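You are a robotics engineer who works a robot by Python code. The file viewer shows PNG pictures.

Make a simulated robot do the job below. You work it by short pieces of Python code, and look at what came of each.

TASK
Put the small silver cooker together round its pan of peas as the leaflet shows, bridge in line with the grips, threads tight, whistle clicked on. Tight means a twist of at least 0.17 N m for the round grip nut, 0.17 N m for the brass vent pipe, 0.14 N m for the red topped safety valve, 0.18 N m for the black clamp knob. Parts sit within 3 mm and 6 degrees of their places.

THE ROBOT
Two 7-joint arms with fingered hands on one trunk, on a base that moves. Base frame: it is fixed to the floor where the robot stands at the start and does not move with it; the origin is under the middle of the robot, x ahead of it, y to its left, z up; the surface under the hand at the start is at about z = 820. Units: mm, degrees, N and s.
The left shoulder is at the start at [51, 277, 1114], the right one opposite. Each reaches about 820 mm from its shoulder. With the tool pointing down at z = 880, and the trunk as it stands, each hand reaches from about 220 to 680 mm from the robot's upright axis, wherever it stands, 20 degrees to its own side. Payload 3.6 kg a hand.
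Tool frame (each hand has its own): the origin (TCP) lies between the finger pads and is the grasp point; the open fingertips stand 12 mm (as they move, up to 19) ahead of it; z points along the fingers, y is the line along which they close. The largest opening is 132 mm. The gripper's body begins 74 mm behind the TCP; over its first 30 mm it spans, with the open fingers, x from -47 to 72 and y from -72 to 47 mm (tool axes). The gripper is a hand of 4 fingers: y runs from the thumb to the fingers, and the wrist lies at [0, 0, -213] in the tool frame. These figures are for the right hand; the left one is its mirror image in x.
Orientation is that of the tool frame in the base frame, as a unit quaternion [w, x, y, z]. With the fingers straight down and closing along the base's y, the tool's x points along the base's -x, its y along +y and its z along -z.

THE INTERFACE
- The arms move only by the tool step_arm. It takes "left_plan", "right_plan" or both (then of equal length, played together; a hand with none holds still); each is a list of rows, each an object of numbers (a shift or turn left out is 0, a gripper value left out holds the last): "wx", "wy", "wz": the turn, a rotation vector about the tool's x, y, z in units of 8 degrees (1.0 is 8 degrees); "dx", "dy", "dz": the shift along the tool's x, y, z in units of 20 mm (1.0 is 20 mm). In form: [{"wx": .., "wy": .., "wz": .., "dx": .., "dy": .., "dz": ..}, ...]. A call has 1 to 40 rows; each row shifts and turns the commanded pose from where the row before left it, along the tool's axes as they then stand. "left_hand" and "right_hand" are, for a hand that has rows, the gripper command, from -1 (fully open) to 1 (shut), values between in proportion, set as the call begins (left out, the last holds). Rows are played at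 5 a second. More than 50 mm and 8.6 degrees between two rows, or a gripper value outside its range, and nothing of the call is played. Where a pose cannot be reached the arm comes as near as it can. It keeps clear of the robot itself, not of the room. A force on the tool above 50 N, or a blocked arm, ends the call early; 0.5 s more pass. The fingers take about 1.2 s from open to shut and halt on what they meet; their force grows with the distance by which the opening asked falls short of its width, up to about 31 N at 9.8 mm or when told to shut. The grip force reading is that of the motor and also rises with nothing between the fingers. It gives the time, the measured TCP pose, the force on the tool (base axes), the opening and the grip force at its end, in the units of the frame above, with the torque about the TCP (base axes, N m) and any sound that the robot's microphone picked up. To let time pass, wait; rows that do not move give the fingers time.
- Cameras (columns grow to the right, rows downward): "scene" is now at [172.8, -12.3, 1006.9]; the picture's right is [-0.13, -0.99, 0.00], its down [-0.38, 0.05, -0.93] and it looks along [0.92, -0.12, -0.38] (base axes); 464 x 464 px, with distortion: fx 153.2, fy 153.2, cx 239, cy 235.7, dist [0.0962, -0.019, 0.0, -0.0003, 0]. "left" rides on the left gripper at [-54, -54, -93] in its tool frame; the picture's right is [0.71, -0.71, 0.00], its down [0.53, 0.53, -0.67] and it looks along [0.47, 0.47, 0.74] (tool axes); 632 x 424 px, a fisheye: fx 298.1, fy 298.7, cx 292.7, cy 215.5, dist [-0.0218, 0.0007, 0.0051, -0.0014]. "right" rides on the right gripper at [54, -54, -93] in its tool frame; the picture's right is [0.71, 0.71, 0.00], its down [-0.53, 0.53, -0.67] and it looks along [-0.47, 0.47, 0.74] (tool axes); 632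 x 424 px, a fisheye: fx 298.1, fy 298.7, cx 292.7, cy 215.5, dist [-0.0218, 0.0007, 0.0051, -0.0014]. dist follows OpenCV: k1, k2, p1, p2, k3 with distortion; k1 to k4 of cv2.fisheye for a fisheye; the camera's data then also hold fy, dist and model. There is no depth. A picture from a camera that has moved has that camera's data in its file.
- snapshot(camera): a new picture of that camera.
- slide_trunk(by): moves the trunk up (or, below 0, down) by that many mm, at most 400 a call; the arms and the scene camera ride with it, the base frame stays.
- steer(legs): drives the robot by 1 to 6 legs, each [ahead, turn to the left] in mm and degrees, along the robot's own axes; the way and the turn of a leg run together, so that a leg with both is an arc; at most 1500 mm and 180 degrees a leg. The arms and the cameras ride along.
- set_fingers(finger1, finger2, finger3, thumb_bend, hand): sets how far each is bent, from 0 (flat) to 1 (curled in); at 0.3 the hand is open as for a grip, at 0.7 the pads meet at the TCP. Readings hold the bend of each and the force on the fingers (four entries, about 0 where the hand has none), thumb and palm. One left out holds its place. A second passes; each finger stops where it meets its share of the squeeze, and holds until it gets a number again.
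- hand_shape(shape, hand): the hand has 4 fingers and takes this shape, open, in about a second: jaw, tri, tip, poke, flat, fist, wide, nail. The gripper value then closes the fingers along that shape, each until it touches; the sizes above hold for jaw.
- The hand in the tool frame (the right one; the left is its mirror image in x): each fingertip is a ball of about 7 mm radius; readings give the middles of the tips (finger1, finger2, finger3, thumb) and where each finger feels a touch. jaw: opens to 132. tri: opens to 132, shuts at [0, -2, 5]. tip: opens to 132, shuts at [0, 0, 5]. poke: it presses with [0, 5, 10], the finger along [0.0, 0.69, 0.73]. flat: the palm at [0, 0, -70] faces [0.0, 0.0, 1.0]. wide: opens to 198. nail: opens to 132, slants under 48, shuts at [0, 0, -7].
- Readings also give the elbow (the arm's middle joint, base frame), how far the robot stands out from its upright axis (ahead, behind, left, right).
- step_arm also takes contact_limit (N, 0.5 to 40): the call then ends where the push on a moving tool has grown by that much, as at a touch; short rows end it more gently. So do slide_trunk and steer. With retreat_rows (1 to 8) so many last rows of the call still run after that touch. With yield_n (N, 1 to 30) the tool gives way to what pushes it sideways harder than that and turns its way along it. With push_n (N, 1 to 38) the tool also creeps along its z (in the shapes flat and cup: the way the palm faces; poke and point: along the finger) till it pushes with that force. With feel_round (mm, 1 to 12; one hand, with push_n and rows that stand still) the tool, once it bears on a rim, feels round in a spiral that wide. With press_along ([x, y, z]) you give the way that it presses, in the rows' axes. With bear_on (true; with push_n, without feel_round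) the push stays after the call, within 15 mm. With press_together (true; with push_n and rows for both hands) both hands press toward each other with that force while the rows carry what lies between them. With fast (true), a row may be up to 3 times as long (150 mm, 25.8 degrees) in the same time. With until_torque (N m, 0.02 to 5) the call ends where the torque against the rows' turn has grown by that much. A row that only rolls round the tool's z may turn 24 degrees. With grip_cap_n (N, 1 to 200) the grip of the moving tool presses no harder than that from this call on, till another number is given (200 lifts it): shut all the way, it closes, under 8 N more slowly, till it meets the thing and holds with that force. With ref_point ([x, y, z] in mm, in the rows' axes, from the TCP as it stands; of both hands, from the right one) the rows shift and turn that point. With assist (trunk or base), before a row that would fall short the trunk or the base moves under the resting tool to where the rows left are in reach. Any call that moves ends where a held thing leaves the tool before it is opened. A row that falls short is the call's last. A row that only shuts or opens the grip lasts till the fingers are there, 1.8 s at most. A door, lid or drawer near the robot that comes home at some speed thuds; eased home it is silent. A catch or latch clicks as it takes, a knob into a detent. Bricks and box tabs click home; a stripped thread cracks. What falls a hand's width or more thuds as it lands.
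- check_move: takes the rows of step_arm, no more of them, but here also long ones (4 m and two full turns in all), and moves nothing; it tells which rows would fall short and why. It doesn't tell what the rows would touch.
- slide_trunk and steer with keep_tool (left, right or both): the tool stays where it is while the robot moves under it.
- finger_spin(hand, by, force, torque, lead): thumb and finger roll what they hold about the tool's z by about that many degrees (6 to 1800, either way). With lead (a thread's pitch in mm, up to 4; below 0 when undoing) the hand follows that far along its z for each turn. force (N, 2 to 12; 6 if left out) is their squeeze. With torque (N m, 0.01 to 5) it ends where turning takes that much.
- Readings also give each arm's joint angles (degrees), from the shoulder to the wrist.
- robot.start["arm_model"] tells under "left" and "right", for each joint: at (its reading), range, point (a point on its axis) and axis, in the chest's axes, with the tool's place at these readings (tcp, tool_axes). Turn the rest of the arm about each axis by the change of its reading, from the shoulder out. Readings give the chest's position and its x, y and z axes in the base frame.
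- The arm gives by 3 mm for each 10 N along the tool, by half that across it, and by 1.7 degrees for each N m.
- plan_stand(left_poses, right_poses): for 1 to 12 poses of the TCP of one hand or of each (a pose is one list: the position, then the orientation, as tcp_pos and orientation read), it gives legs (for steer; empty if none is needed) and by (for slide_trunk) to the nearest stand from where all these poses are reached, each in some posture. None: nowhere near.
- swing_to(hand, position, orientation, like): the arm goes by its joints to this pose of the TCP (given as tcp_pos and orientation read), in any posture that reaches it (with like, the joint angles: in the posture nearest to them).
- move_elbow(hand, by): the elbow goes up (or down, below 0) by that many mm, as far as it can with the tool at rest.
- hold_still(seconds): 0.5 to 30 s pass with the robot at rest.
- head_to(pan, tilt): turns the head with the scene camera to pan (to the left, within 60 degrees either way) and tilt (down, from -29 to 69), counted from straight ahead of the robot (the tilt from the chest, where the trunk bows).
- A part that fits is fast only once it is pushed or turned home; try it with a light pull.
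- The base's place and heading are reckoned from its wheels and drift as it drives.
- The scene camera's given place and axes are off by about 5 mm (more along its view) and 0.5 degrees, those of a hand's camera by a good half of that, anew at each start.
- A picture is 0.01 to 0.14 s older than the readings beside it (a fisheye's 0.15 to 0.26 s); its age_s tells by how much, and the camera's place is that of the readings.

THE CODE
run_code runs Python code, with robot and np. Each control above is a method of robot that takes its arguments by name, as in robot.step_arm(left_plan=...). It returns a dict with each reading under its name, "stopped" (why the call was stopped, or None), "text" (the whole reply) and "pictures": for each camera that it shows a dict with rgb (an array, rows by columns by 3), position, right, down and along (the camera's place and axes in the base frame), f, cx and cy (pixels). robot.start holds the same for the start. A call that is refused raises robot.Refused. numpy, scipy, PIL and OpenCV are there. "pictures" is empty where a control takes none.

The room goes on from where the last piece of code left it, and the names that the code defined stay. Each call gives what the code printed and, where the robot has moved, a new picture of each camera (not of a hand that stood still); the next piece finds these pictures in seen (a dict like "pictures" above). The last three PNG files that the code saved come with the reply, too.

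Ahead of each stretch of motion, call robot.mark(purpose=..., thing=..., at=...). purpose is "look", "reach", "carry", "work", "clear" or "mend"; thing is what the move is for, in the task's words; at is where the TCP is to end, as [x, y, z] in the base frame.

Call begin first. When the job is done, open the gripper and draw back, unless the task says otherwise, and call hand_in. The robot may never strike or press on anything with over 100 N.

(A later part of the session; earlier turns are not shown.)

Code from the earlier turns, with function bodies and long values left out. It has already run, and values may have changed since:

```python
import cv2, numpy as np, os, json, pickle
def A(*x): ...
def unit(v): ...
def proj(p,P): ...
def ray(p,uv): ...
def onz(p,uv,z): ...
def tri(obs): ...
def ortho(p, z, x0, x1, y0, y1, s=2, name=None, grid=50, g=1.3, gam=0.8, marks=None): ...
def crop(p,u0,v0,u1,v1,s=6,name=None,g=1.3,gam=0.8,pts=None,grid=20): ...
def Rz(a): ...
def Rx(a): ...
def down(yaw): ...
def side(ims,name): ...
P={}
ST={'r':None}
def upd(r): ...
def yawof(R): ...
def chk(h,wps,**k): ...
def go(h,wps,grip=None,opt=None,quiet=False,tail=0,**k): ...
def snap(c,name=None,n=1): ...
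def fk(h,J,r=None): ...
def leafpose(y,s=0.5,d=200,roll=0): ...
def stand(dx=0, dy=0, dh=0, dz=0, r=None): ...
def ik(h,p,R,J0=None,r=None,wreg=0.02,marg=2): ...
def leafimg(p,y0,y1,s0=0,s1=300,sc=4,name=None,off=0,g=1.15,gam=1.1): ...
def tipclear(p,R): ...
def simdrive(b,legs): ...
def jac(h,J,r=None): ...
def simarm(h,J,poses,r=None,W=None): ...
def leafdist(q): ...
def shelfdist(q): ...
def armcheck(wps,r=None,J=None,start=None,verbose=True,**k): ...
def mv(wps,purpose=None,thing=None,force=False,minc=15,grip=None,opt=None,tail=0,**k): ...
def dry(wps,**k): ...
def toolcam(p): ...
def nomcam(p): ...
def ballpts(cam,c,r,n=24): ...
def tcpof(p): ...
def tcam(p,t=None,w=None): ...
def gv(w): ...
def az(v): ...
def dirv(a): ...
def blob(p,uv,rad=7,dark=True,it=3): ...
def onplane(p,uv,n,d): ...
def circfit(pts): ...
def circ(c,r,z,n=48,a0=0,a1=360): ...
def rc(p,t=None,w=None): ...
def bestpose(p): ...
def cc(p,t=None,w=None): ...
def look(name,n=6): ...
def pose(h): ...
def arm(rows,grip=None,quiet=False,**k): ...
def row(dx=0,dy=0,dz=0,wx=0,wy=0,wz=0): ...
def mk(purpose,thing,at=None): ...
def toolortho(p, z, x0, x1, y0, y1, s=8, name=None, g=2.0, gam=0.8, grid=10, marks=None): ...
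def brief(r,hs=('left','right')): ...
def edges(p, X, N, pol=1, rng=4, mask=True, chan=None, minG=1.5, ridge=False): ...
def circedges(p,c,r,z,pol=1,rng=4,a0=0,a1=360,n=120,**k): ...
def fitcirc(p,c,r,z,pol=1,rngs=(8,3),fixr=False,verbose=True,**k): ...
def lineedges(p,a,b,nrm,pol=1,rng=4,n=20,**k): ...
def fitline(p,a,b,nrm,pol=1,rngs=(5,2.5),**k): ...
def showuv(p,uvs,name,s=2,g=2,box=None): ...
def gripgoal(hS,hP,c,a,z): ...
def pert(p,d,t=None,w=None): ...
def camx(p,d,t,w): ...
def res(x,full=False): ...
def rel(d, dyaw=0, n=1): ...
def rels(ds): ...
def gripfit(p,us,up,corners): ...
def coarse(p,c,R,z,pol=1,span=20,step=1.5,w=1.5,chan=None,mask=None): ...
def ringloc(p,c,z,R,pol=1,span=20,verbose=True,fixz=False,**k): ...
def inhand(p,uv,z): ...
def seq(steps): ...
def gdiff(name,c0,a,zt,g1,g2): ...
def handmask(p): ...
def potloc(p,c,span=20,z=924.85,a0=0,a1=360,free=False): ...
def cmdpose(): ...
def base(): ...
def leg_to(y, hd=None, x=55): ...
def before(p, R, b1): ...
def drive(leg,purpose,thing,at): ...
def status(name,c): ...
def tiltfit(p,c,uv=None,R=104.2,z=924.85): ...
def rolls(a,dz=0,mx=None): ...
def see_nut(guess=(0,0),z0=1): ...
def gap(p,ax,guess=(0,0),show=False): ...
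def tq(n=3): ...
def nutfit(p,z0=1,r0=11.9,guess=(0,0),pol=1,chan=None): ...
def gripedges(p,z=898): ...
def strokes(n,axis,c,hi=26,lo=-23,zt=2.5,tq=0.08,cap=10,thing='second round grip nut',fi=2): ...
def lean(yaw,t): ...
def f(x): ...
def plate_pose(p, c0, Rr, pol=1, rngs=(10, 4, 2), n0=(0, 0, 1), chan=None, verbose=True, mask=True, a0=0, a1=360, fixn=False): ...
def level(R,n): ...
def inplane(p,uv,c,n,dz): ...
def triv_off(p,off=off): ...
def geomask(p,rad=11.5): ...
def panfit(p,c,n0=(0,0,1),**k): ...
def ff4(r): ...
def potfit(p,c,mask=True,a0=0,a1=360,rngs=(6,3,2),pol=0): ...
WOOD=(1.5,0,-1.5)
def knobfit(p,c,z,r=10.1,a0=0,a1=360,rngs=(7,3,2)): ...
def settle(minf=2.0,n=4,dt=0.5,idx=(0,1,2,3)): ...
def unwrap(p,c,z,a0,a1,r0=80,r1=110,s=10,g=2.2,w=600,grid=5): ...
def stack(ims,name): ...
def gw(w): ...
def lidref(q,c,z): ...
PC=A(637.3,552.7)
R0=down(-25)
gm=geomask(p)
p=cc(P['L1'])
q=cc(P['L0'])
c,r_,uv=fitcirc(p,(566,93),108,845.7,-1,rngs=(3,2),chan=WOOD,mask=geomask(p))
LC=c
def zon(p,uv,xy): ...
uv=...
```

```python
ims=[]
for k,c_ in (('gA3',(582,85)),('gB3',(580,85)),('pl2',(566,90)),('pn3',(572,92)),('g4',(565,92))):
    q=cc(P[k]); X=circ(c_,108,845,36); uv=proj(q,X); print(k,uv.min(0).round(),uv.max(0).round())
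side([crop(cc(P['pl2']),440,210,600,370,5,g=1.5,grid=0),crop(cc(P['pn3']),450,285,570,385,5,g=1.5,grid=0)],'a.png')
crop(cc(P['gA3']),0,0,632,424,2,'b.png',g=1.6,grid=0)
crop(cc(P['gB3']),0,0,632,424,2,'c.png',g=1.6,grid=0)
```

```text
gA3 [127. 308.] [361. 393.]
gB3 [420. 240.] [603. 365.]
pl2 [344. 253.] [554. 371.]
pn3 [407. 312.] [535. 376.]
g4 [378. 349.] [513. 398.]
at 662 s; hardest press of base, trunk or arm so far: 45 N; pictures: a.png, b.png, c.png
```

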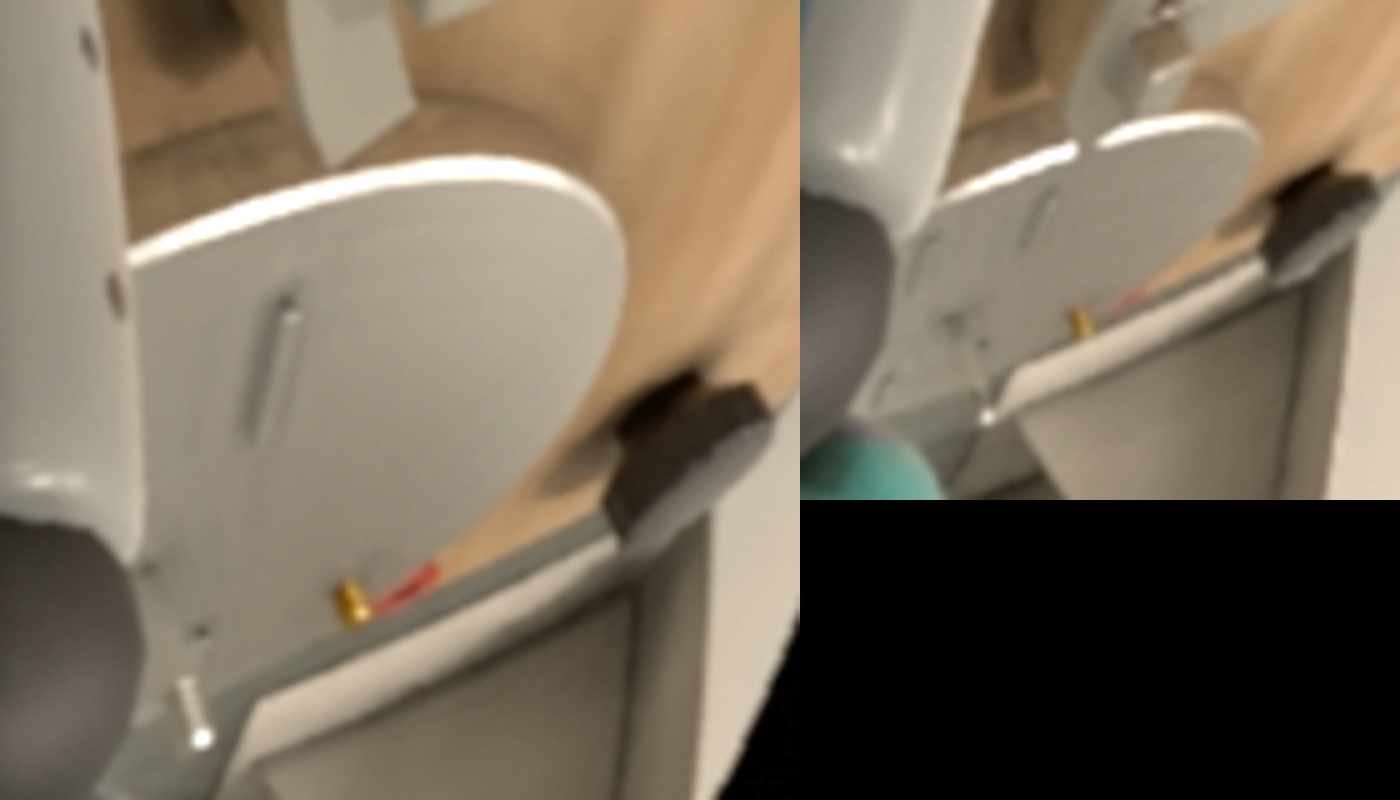

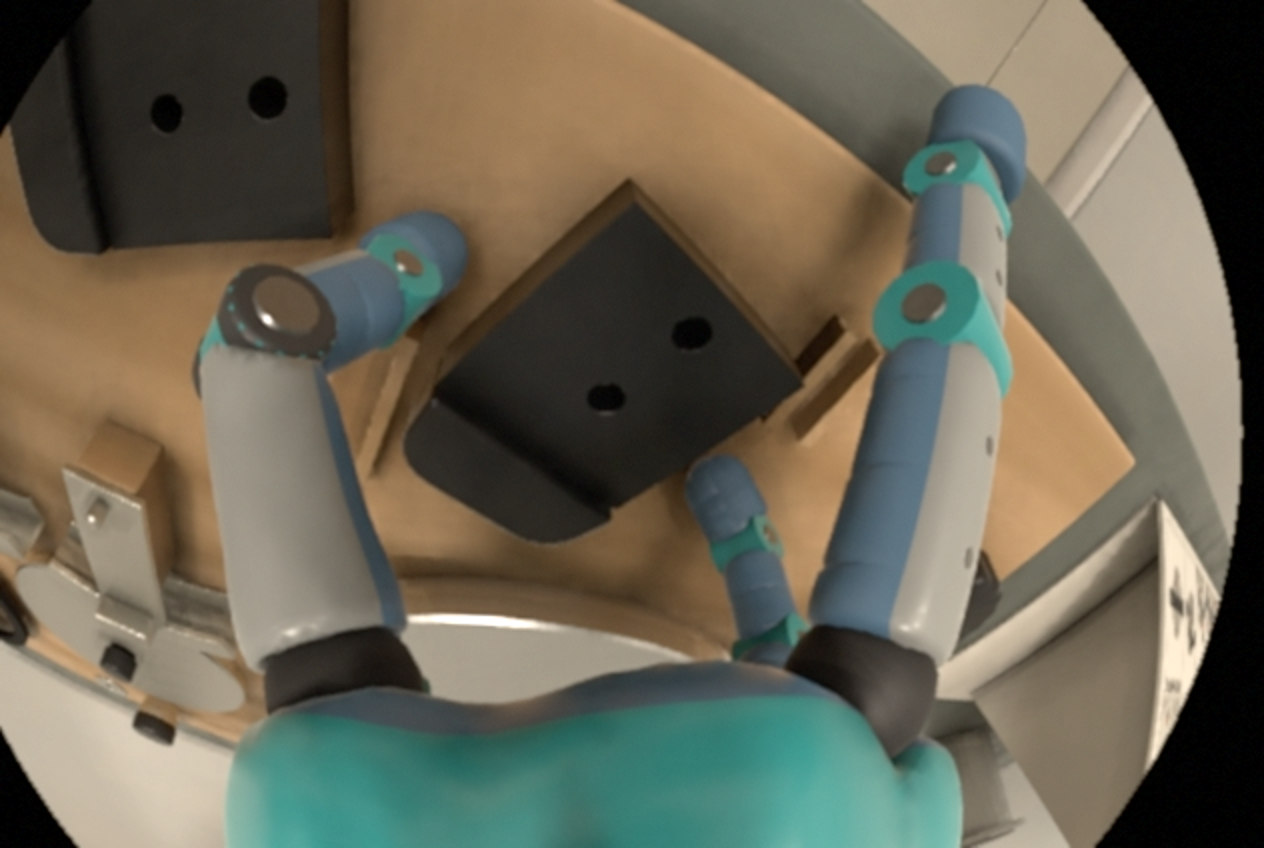

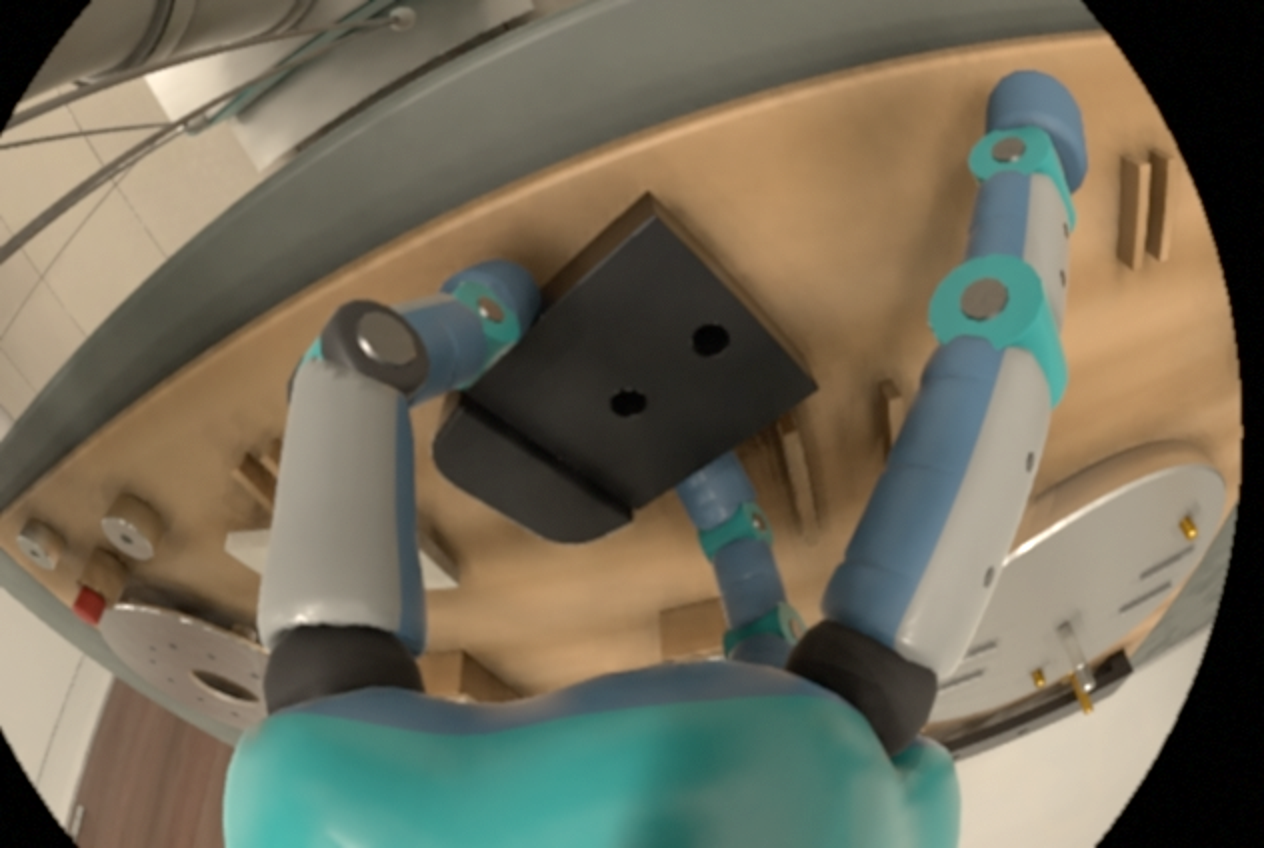

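```python
p0,R0=pose('right'); bias=lambda yaw:-1.3*dirv(225+yaw)
t=A(LC[0],LC[1],874)+bias(-25)
r=mv([(A(t[0],t[1],900),None),(t,None)],'reach','big lid',step=14,blend=5,opt=dict(contact_limit=3))
p=look('L2',n=3); gm=geomask(p); c,n=plate_pose(p,(LC[0],LC[1],845.7),108.1,pol=-1,chan=WOOD,mask=gm,rngs=(6,3,2))
d=(c+bias(-25)-p['tp'])[:2]; print('d',d)
mk('work','big lid')
r=arm(seq([(d[0]*.6,d[1]*.6,0)] if np.hypot(*d)>1.2 else [(0,0,0)])+[row(),row()],grip=1,grip_cap_n=18)
r=settle(minf=8)
if ff4(r).min()>4:
    mk('carry','big lid',pose('right')[0]+A(0,0,16))
    r=arm(seq([(0,0,3),(0,0,6),(0,0,7),(0,0,0),(0,0,0),(0,0,0)]))
    p=look('L3',n=4); gm=geomask(p); c,n=plate_pose(p,p['tp']+A(0,0,-28),108.1,pol=-1,chan=WOOD,mask=gm,rngs=(8,3,2))
showuv(p,[ST['uv']],'a.png',g=1.4)
```

```text
clear: shelf 224 leaflet arm 140 hand 155 | elbow z 1149..1171 end [ 618. -183. 1149.] J [ 16.  75. -28.  95.  75. -79.  41.] err 0.0
t 664.2 base [42.6, -276.8, 89.6] trunk -504.0
  right p [565.9, 94.0, 875.1] yaw -24.8 tilt [ 0.  -0.4] F [0.0, 0.2, 0.4] T [-0.01, -0.02, 0.02] w 33.1 g 0.0 jaw
     ff [0.0, 0.0, 0.1, 0.1, 0.0, 0.0] tips [[22.8, 0.2, 5.3], [0.3, 23.3, 5.2], [-23.2, 0.0, 6.2], [-0.6, -24.1, 6.4]] J [ 16  76 -28  96  75 -79  41] elb z 1154.6
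  look L2 tcp [566.1  93.5 875. ] yaw -24.9 tilt [ 0.1 -0.3]
  disc centre [565.04  94.9  844.68] tilt [-0.1  0. ] n 60 med 0.07 | in tool [ 1.7   0.96 30.34]
d [0.12 1.87]
t 665.3 base [42.6, -276.8, 89.6] trunk -504.0
  right p [568.3, 95.1, 873.6] yaw -24.8 tilt [-0.1 -0.3] F [0.1, -1.3, 0.2] T [-0.04, -0.06, -0.03] w 4.8 g 0.0 jaw
     ff [0.1, 0.1, 0.3, 0.1, 1.5, 0.0] tips [[12.1, 0.4, 6.2], [-0.4, 12.4, 5.2], [-11.3, -0.4, 5.6], [0.0, -9.5, 6.6]] J [ 16  76 -28  95  75 -79  41] elb z 1150.7
  >> left_mean force: [0.1, 0.46, 0.0]
  >> right_mean force: [0.1, -0.37, 0.14]
  >> right_touch: [-, -, -, [0.7, -3.9, 6.0]]
  t 666.3 ff [11.5 11.6 12.5 11.4] w 2.6 g 12.3 F [-0.43, -0.7, 0.2] tips [[8.8, -0.1, 5.7], [0.1, 9.1, 5.2], [-8.3, 0.2, 5.3], [-0.7, -7.2, 4.7]]
t 667.5 base [42.6, -276.8, 89.6] trunk -504.0
  right p [565.5, 93.8, 891.1] yaw -24.8 tilt [-0.1 -0.3] F [-0.5, 0.9, -4.0] T [0.0, -0.04, -0.01] w 2.4 g 17.9 jaw
     ff [15.5, 15.3, 16.8, 0.0, 15.7, 0.1] tips [[7.7, -0.1, 4.6], [0.1, 8.0, 4.8], [-8.3, 0.2, 5.3], [-0.7, -7.2, 4.7]] J [ 16  77 -27  97  77 -81  42] elb z 1159.0
  >> left_mean force: [-0.15, 0.07, -0.18]
  >> right_mean force: [-0.28, 0.36, -4.27]
  >> right_touch: [[4.2, 0.2, 4.3], [-0.2, 4.9, 4.7], [-4.0, 0.0, 4.9], [-0.3, -3.3, 5.5]]
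  look L3 tcp [565.6  94.2 889.9] yaw -24.8 tilt [-0.  -0.3]
  disc centre [563.75  94.25 861.47] tilt [-0.1  0. ] n 71 med 0.09 | in tool [ 1.74 -0.61 28.42]
at 668 s; hardest press of base, trunk or arm so far: 45 N; pictures: scene, right, a.png
```

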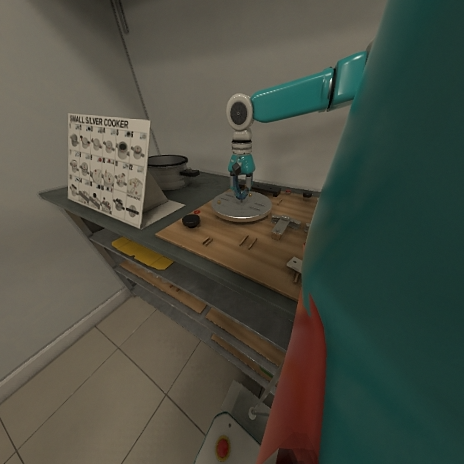

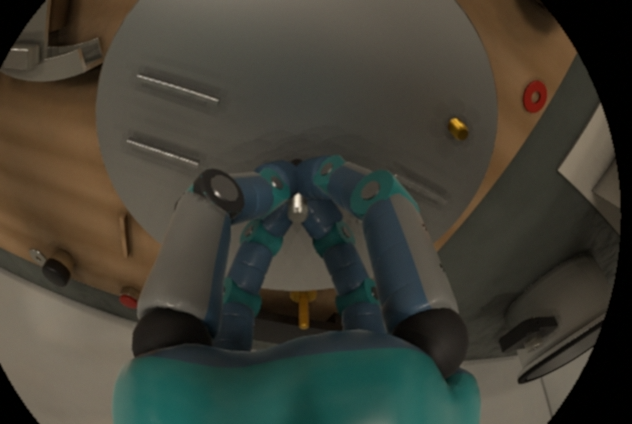

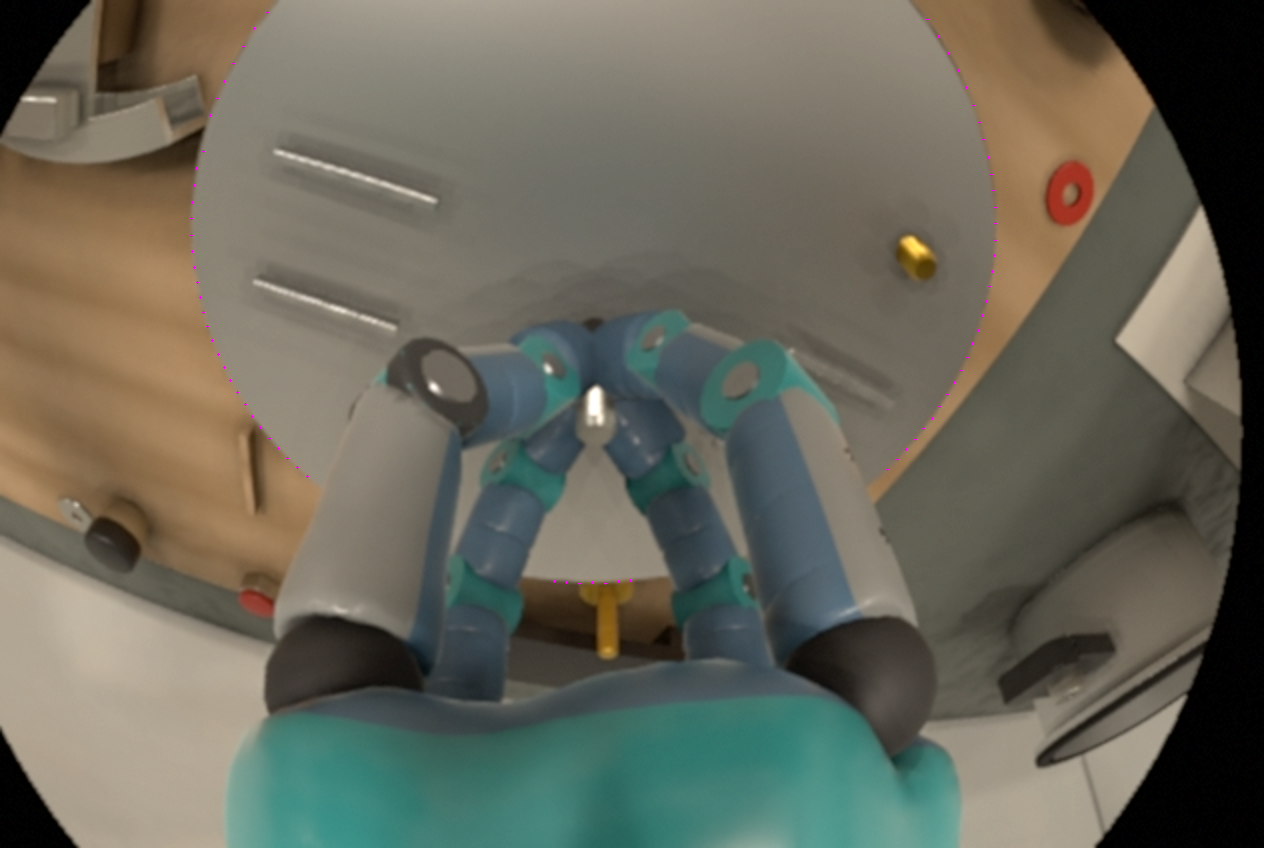

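```python
p0,R0=pose('right')
leg,b1=leg_to(150,x=36); print(leg,b1)
pb,Rb=before(A(665,425,996),down(-25),b1); print(pb,yawof(Rb))
r=mv([(p0+A(10,0,60),None),(pb,R0)],'carry','big lid',step=22,blend=40)
if r and not r['stopped'] and ff4(r).min()>6 and r['right_elbow'][2]<1380:
    r=drive(leg,'carry','big lid',[665,425,996])
    r=upd(robot.hold_still(seconds=0.5))
    p=look('L4',n=8)
crop(p,0,0,632,424,2,'a.png',g=1.8,grid=0)
```

```text
[426.8, 1.6000000000000085] [ 39.62 149.99  91.2 ]
[675.41 -19.36 996.  ] -26.60000000000001
clear: shelf 35 leaflet arm 141 hand 154 | elbow z 1163..1392 end [ 587. -224. 1393.] J [-10. 126. -34. 101. 130. -47.   7.] err 0.0
t 670.3 base [42.6, -276.8, 89.6] trunk -504.0
  right p [678.0, -18.7, 996.1] yaw -24.8 tilt [-0.  -0.2] F [-0.2, 0.9, -3.1] T [0.05, 0.02, -0.02] w 2.4 g 18.0 jaw
     ff [15.8, 14.9, 16.6, 0.0, 16.0, 0.1] tips [[7.7, -0.1, 4.6], [0.1, 8.0, 4.8], [-8.3, 0.2, 5.3], [-0.7, -7.2, 4.7]] J [ -9 126 -35 100 129 -47   7] elb z 1393.6
  >> right_touch: [[4.2, 0.3, 5.6], [0.2, 4.1, 4.3], [-3.0, -0.4, 5.2], [-0.8, -2.3, 4.6]]
at 670 s; hardest press of base, trunk or arm so far: 45 N; pictures: scene, right, a.png
```

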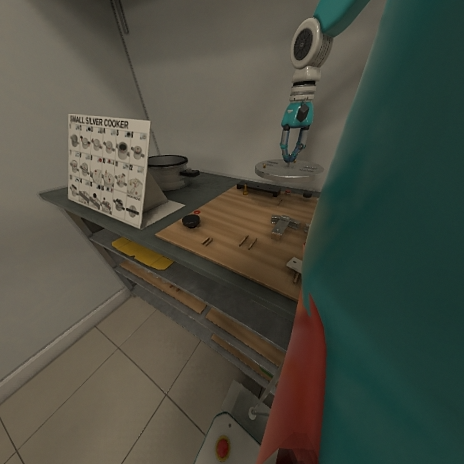

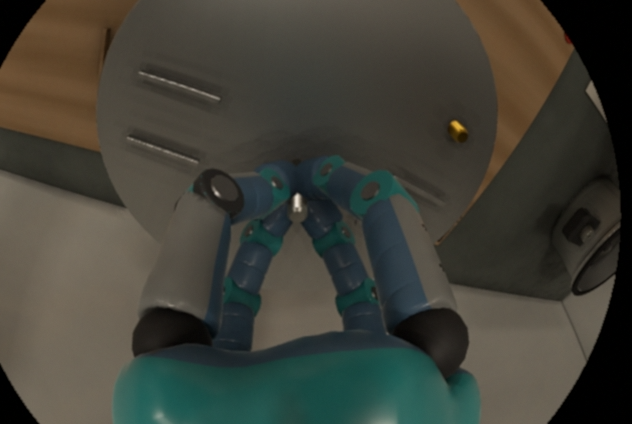

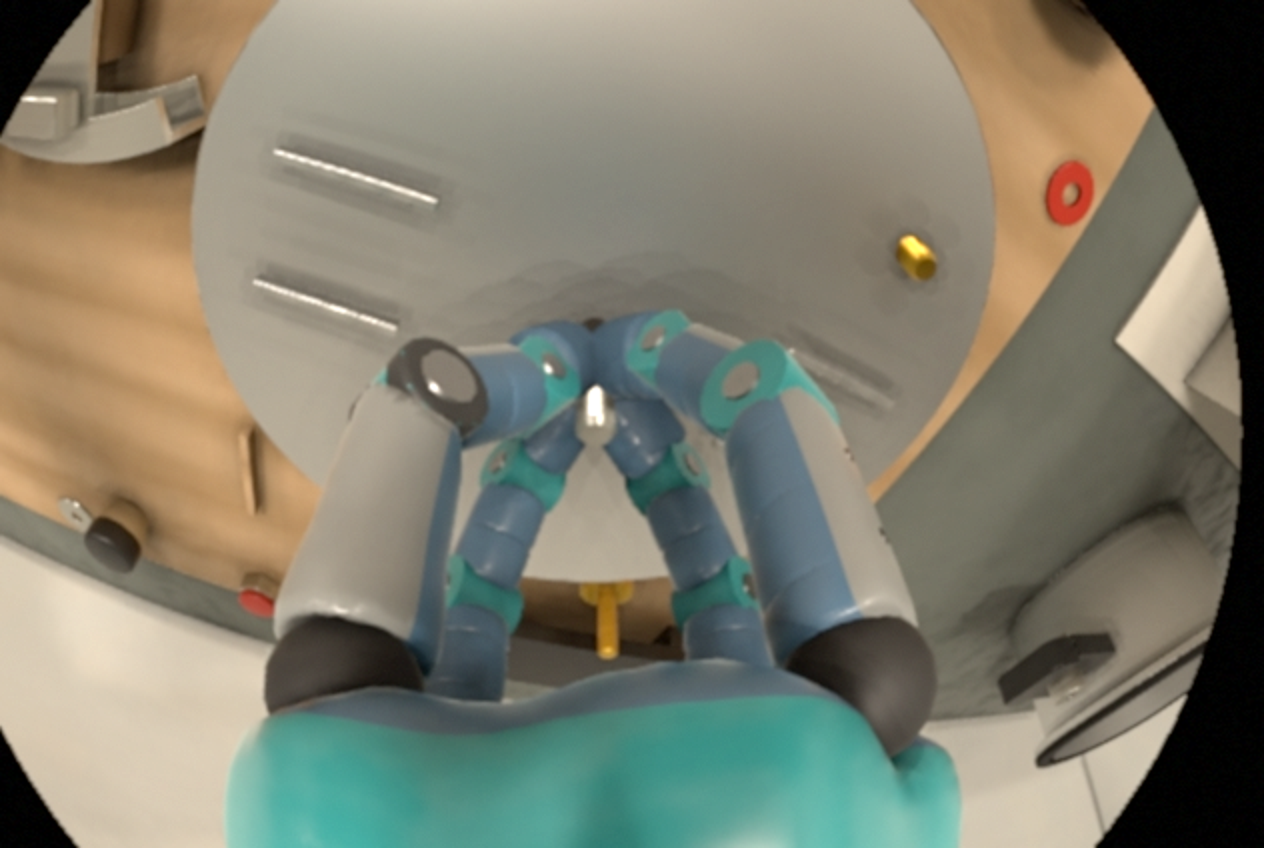

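```python
mk('carry','big lid',[665,425,996])
r=upd(robot.move_elbow(hand='right',by=-70)); brief(r,'right'); print(r['right_elbow'])
if not r['stopped'] and ff4(r).min()>6 and r['right_elbow'][2]<1360:
    r=drive(leg,'carry','big lid',[665,425,996])
    r=upd(robot.hold_still(seconds=0.5))
    p=look('L4',n=8)
    crop(p,0,0,632,424,2,'a.png',g=1.8,grid=0)
```

```text
t 673.4 base [42.6, -276.8, 89.6] trunk -504.0
  right p [678.2, -19.0, 995.7] yaw -24.8 tilt [-0.1 -0.3] F [1.1, -0.5, -3.9] T [-0.03, -0.01, 0.0] w 2.2 g 18.0 jaw
     ff [17.0, 15.0, 17.2, 0.1, 15.9, 0.0] tips [[7.7, -0.1, 4.6], [0.4, 7.4, 3.6], [-8.0, -0.2, 6.5], [-0.7, -7.2, 4.7]] J [  86  119 -112  102  104  -65   18] elb z 1329.7
  >> right_touch: [[3.9, -0.5, 5.5], [-0.4, 4.4, 5.3], [-3.6, 0.5, 5.4], [-0.3, -3.1, 5.3]]
[618.1, -275.9, 1329.7]
t 676.6 base [42.6, 145.3, 91.0] trunk -503.0
  right p [671.5, 417.8, 996.1] yaw -23.5 tilt [-0.  -0.1] F [-0.2, 0.1, -4.0] T [-0.01, -0.01, -0.02] w 2.7 g 18.1 jaw
     ff [17.3, 16.0, 17.8, 0.0, 16.6, 0.0] tips [[7.7, -0.1, 4.6], [0.4, 7.4, 3.6], [-8.3, 0.1, 4.8], [-0.7, -7.2, 4.7]] J [  86  119 -112  102  104  -64   18] elb z 1327.2
  >> right_touch: [[3.9, -0.1, 5.2], [0.9, 3.9, 3.9], [-4.0, -0.1, 4.8], [-0.1, -3.4, 5.5]]
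  look L4 tcp [671.5 418.2 995.8] yaw -23.6 tilt [ 0.  -0.1]
at 677 s; hardest press of base, trunk or arm so far: 45 N; pictures: scene, right, left, a.png
```

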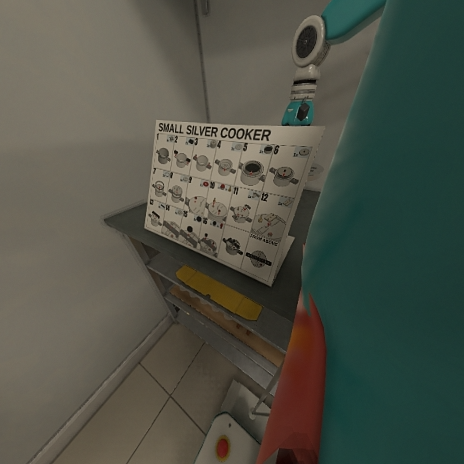

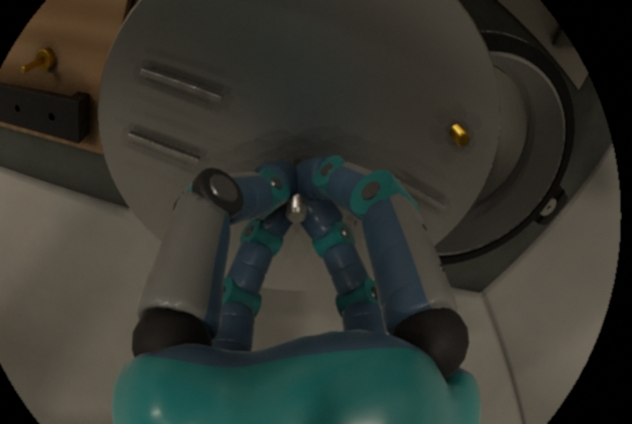

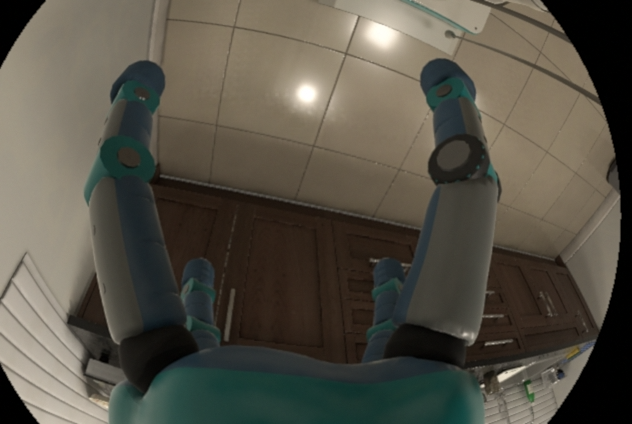

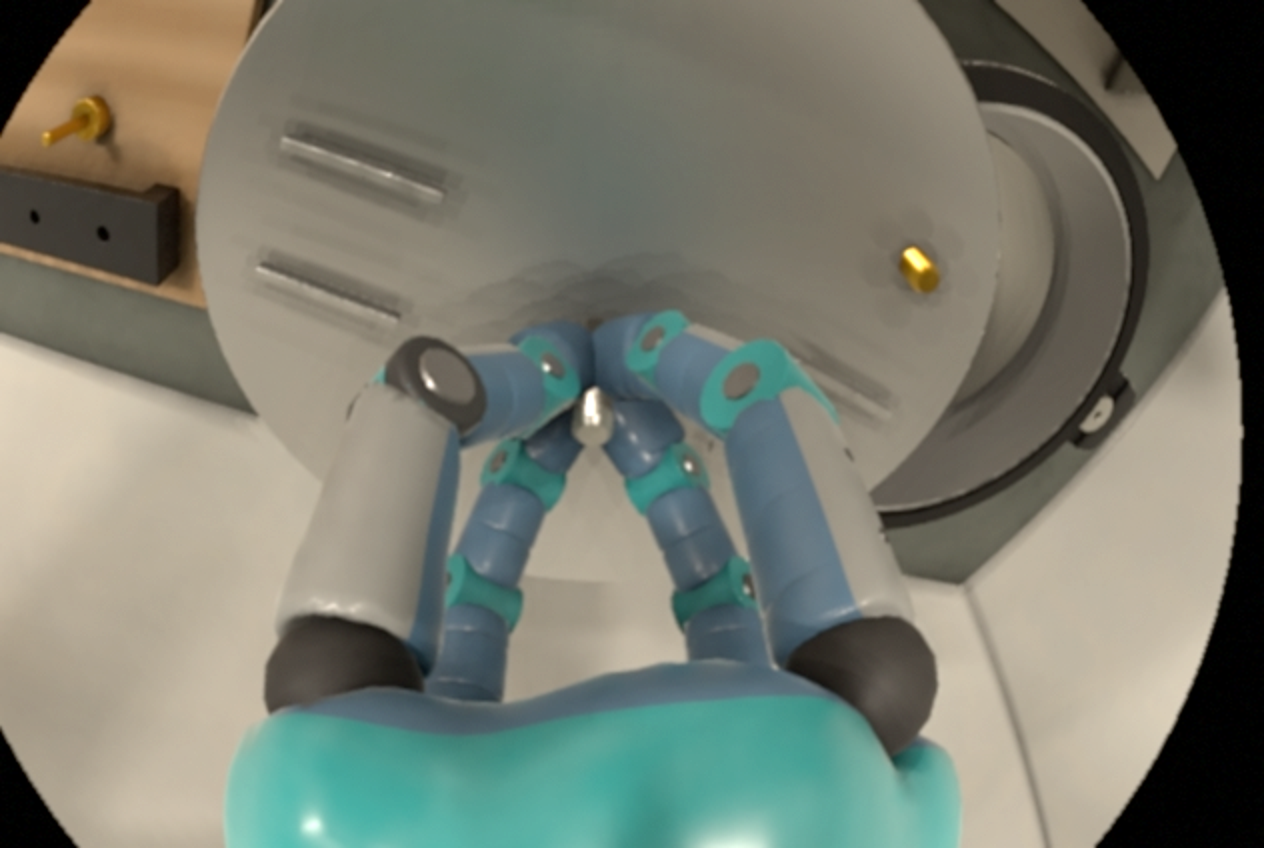

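```python
p=cc(P['L4']); gm=geomask(p)
lidm=np.zeros((424,632),np.uint8); cv2.fillPoly(lidm,[proj(p,circ(p['tp'],111,p['tp'][2]-28,90)).astype(np.int32)],1); m2=gm|(lidm>0)
c0=coarse(p,PC,104,930.5,-1,21,mask=m2); print(c0)
co,no=plate_pose(p,(c0[0],c0[1],930.5),104,pol=-1,mask=m2,rngs=(4,2),fixn=True); uvo=ST['uv']
cn,nn=plate_pose(p,co+A(-1,1,-1.6),92.2,pol=1,mask=m2,rngs=(3,2),fixn=True); uvn=ST['uv']
nut=onz(p,blob(p,(548.5,207),9,dark=False),911+cn[2]-929); print('far nut',nut,nut[:2]-cn[:2],az(nut-cn))
cl,nl=plate_pose(p,p['tp']+A(0,0,-28),108.1,pol=0,mask=gm,rngs=(5,3,2)); uvl=ST['uv']
def ridge(p,a,b,z,pol=1):
    a=onz(p,A(a),z); b=onz(p,A(b),z); d=unit(b-a); nr=A(-d[1],d[0],0); a2,b2,uv=fitline(p,a,b,nr,pol=pol,rngs=(3,2),mask=False,ridge=True,minG=.3); return a2,b2,uv
for k,ends in (('L3',(((140,76.5),(217,100)),((129,141),(196,163)))),('L4',(((143,72),(220,97)),((131,134),(197,158))))):
    q=cc(P[k])
    for a,b in ends:
        a2,b2,_=ridge(q,a,b,q['tp'][2]-25.5); print(k,'rail az %.2f'%az(b2-a2),'rel yaw %.2f'%(az(b2-a2)-yawof(q['tR'])))
for k,uv in (('L3',(461,132)),('L4',(462,138))):
    q=cc(P[k]); c_,n_=plate_pose(q,q['tp']+A(0,0,-28),108.1,pol=0,mask=geomask(q),rngs=(5,3,2),verbose=False); X=onplane(q,A(uv),n_,c_@n_+9); print(k,'valve nipple az',az(X-c_),'rel',az(X-c_)-yawof(q['tR']),np.hypot(*(X-c_)[:2]))
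q=cc(P['pot9']); pc9=potfit(q,(629.3,549.5),mask=geomask(q)); n9=onz(q,A(395.5,272.5),911); pg=onz(q,A(282.5,1.5),901); print('pot9 axis',az(n9-pc9),az(pc9-pg))
q=cc(P['pot10']); pg=onz(q,A(256.5,2),901); print('pot10 peg',az(A(637.2,552.8,0)-pg))
q=cc(P['g8']); n8=onz(q,blob(q,(350,285),14,dark=False),910); print('g8',az(n8-A(634.24,561,0)))
showuv(p,[uvo,uvn,uvl],'a.png',g=2)
```

```text
[644.8 555.7]
  disc centre [643.85 556.12 930.27] tilt [ 0. -0.] n 71 med 0.09 | in tool [ 80.63 115.42  65.17]
  disc centre [642.98 556.68 928.75] tilt [0. 0.] n 76 med 0.09 | in tool [ 81.65 115.58  66.69]
far nut [636.72 701.56 910.75] [ -6.25 144.89] 92.47187857854325
  disc centre [669.94 418.16 967.56] tilt [ 0.9 -1.3] n 65 med 0.10 | in tool [ 1.42 -0.62 28.22]
L3 rail az 85.65 rel yaw 110.49
L3 rail az 85.86 rel yaw 110.70
L4 rail az 83.29 rel yaw 106.90
L4 rail az 83.65 rel yaw 107.26
L3 valve nipple az 129.88256387599245 rel 154.72920125400853 81.08691310044192
L4 valve nipple az 129.04923227473728 rel 152.65967992211617 79.91823606194112
  pot centre [629.34 549.49] z 925.2 (at 924.85: [629.35 549.71] r 104.4) n 108 rms 0.14
pot9 axis 89.70816294446615 91.48959831609459
pot10 peg 92.02799704736684
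g8 91.68012012482768
at 677 s; hardest press of base, trunk or arm so far: 45 N; pictures: a.png
```

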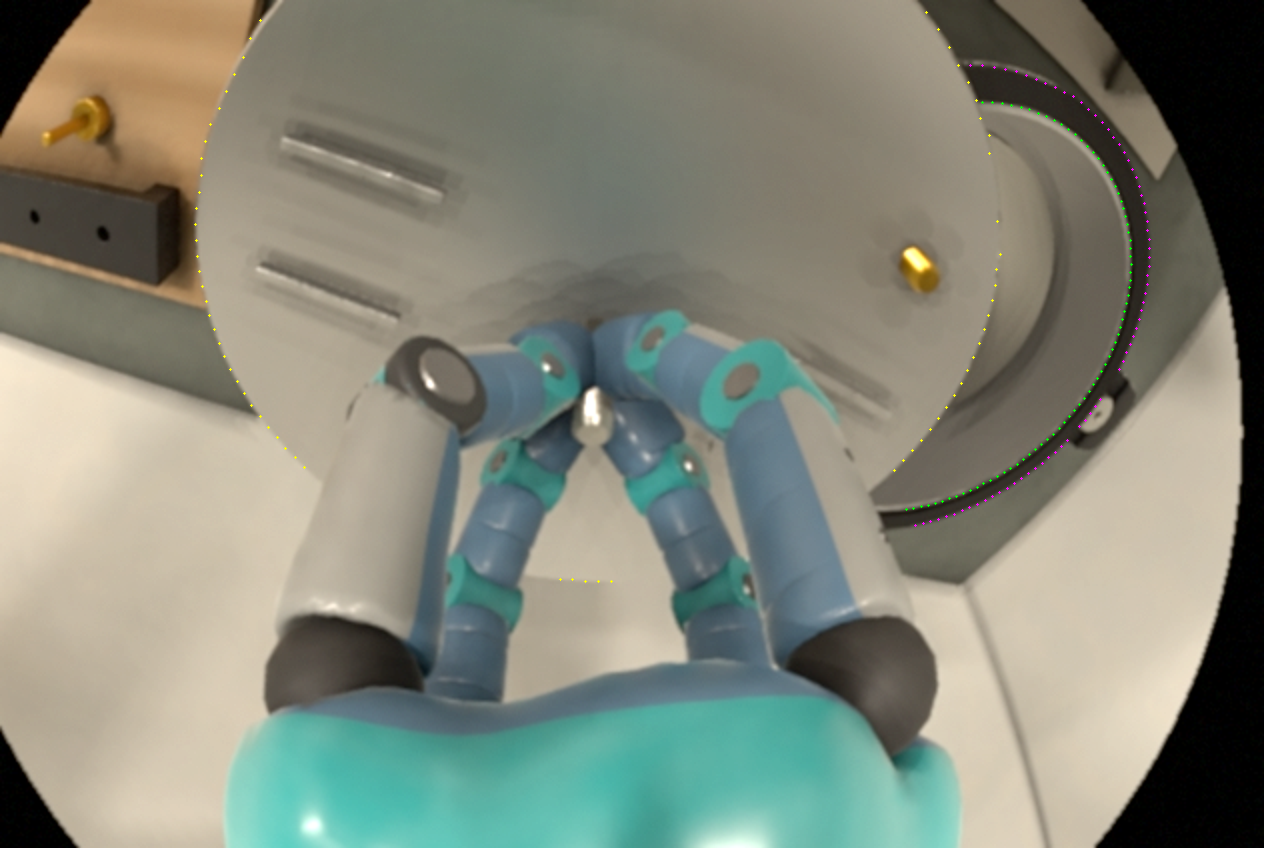

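```python
PC=A(644.6,556.8); p0,R0=pose('right')
R1=Rz(96.7)@level(R0,unit(nl-A(.002,.001,0))); offL=A(0.3,0.4,28.3)
t=A(PC[0],PC[1],951.5)-R1@offL; print(t,yawof(R1))
Rm=Rz(80)@level(R0,unit(nl-A(.002,.001,0)))
dry([(A(t[0]+2,t[1]-10,992),Rm),(t,R1)],step=14,astep=6,blend=12)
r=mv([(A(t[0]+2,t[1]-10,992),Rm),(t,R1)],'carry','big lid',step=14,astep=6,blend=12,opt=dict(contact_limit=4))
p=look('L5',n=8); gm=geomask(p)
cl,nl=plate_pose(p,p['tp']+A(0,0,-28),108.1,pol=0,mask=gm,rngs=(5,3,2)); uvl=ST['uv']
showuv(p,[uvl],'a.png',g=2.2)
```

```text
[644.36 556.48 979.8 ] 73.07603897917676
clear: shelf 99 leaflet arm 87 hand 66 | elbow z 1311..1328 end [ 605.  291. 1312.] J [  84.   94. -109.   83.  109.  -62.  -74.] err 0.0
every row is in reach
clear: shelf 99 leaflet arm 87 hand 66 | elbow z 1311..1328 end [ 605.  291. 1312.] J [  84.   94. -109.   83.  109.  -62.  -74.] err 0.0
t 683.5 base [42.6, 145.1, 91.1] trunk -503.0
  right p [644.8, 556.8, 980.5] yaw 73.3 tilt [1.4 0.8] F [0.5, 1.1, -5.4] T [-0.01, 0.0, 0.0] w 2.6 g 18.6 jaw
     ff [16.3, 15.1, 17.6, 0.1, 16.2, 0.1] tips [[7.7, -0.1, 4.6], [0.4, 7.4, 3.6], [-6.4, -0.4, 5.4], [-0.7, -7.2, 4.7]] J [  82   95 -106   84  108  -63  -73] elb z 1312.1
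  >> right_touch: [[3.9, -0.3, 4.7], [-0.1, 3.4, 3.1], [-3.9, 0.4, 5.8], [0.0, -3.6, 4.9]]
  look L5 tcp [644.6 557.3 979.5] yaw 73.3 tilt [1.5 0.9]
  disc centre [645.55 555.98 951.13] tilt [-0.2 -0.1] n 70 med 0.05 | in tool [ 1.6  -0.71 28.36]
at 684 s; hardest press of base, trunk or arm so far: 45 N; pictures: scene, right, a.png
```

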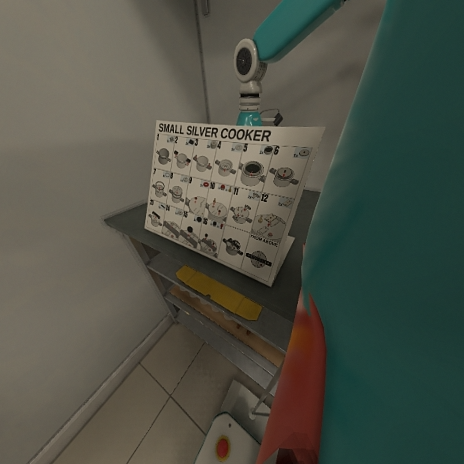

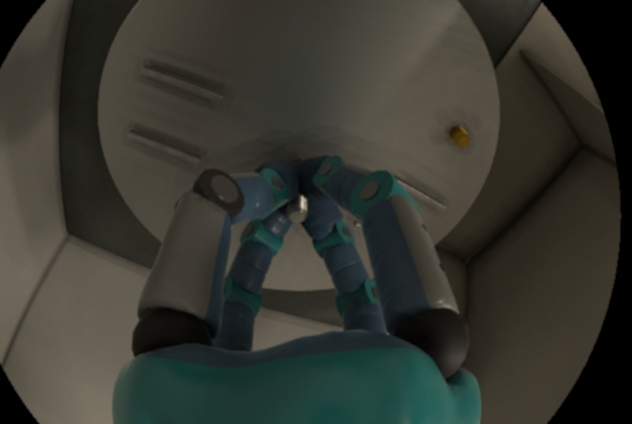

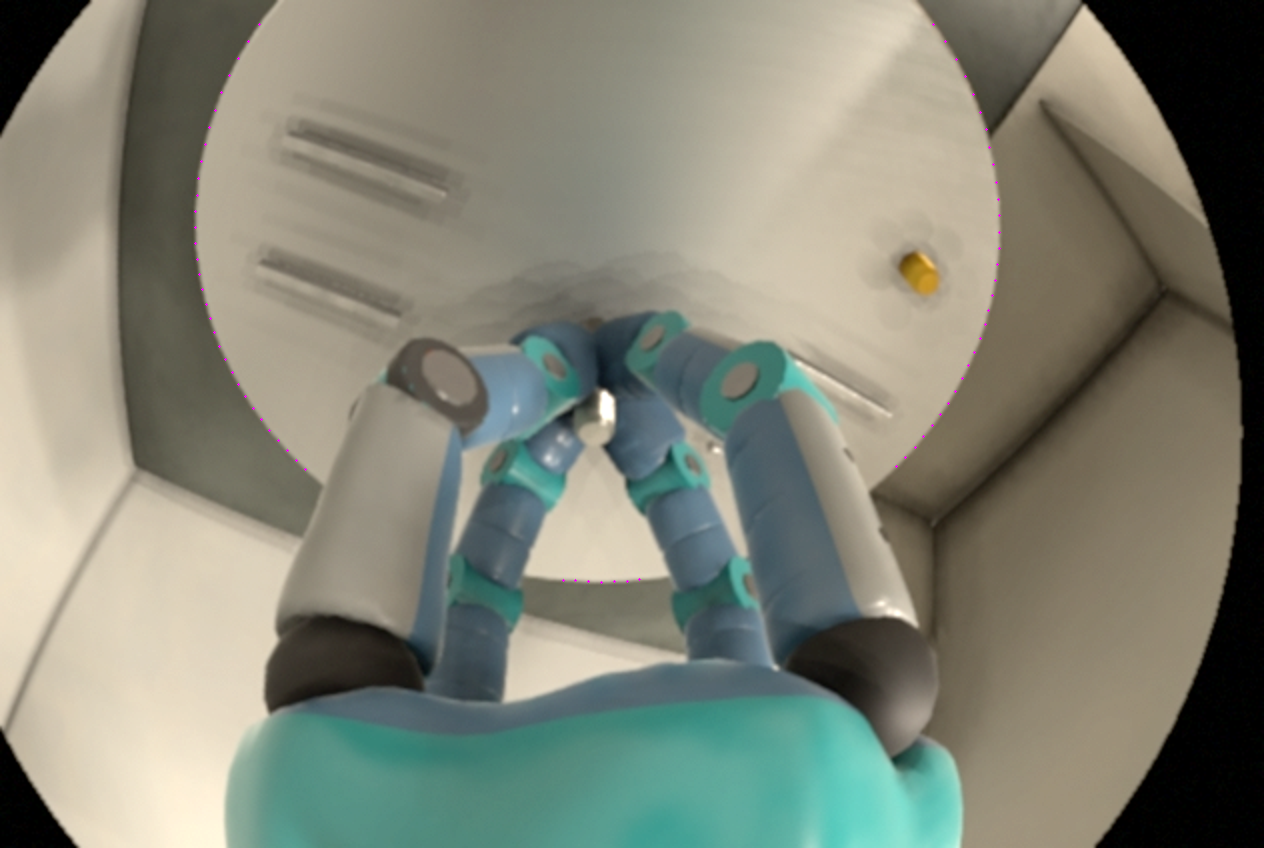

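```python
def lidstate(name):
    p=look(name,n=4); cl,nl=plate_pose(p,p['tp']+A(0,0,-28),108.1,pol=0,mask=geomask(p),rngs=(8,4,2)); return p,cl,nl
mk('carry','big lid',pose('right')[0]+A(0,0,-16.5))
r=arm(seq([(0,0,-2)]+[(0,0,-1.2)]*5),contact_limit=2.2)
r=upd(robot.hold_still(seconds=0.6)); print(r['right_mean force'],r['right_torque'],[k for k in r if 'mean' in k])
p,cl,nl=lidstate('L6')
```

```text
t 685.2 base [42.6, 145.1, 91.1] trunk -503.0
  right p [645.0, 557.0, 970.8] yaw 73.2 tilt [1.4 0.8] F [0.7, 0.5, -3.8] T [0.01, 0.0, 0.0] w 2.6 g 18.1 jaw
     ff [16.3, 15.2, 17.7, 0.0, 16.5, 0.0] tips [[7.7, -0.1, 4.6], [0.4, 7.4, 3.6], [-6.4, -0.4, 5.4], [-0.7, -7.2, 4.7]] J [  80   94 -106   83  108  -62  -73] elb z 1309.2
  >> right_touch: [[3.3, 0.1, 5.8], [0.5, 4.3, 4.9], [-4.0, 0.1, 5.4], [0.3, -2.3, 5.4]]
[0.07, 0.06, -4.49] [0.0, -0.01, 0.01] ['left_mean force', 'right_mean force']
  look L6 tcp [644.9 557.3 969.6] yaw 73.2 tilt [1.5 0.8]
  disc centre [645.65 555.98 941.19] tilt [ 0.1 -0.5] n 71 med 0.05 | in tool [ 1.68 -0.53 28.42]
at 686 s; hardest press of base, trunk or arm so far: 45 N; pictures: scene, right
```

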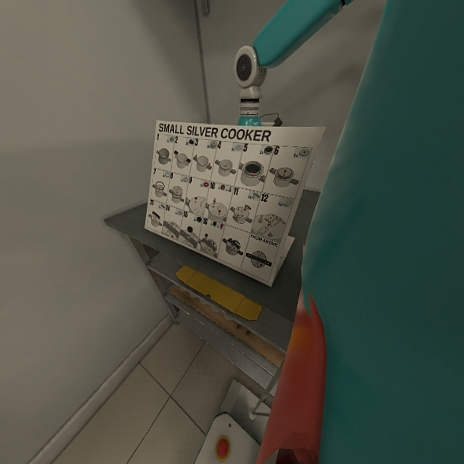

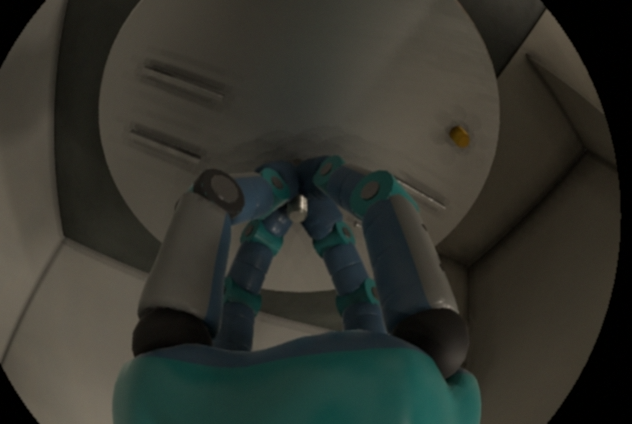

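```python
r=arm(seq([(0,0,-1.2)]*10),contact_limit=4.5)
r=upd(robot.hold_still(seconds=0.6)); print(r['right_mean force'],r['right_torque'])
p,cl,nl=lidstate('L7')
X=onplane(p,A(462,138.5),nl,cl@nl+9); print('valve nipple az',az(X-cl)%360)
showuv(p,[ST['uv']],'a.png',g=2.2)
```

```text
t 688.4 base [42.6, 145.1, 91.1] trunk -504.0
  right p [645.8, 558.6, 963.6] yaw 73.3 tilt [1.6 0.8] F [-0.4, -0.8, -2.6] T [0.01, 0.0, 0.02] w 2.6 g 17.9 jaw
     ff [17.3, 15.3, 17.9, 0.1, 16.5, 0.0] tips [[7.7, -0.1, 4.6], [0.4, 7.4, 3.6], [-6.4, -0.4, 5.4], [-0.7, -7.2, 4.7]] J [  79   93 -106   83  108  -61  -74] elb z 1303.1
  >> right_touch: [[3.9, -0.5, 5.4], [0.3, 3.8, 3.8], [-4.3, 0.0, 5.0], [0.0, -2.9, 4.8]]
  >> stopped in row 10 (right hand): the force on the tool changed by as much as was asked; the commanded pose now lies on the row's line, as far along as the tool got
[-0.25, -0.24, -2.7] [0.02, -0.02, 0.02]
  look L7 tcp [645.1 558.8 962.2] yaw 73.3 tilt [1.6 0.8]
  disc centre [645.74 557.44 934.04] tilt [ 0.  -0.2] n 71 med 0.05 | in tool [ 1.75 -0.42 28.19]
valve nipple az 225.56736205532948
at 689 s; hardest press of base, trunk or arm so far: 45 N; pictures: scene, right, a.png
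```

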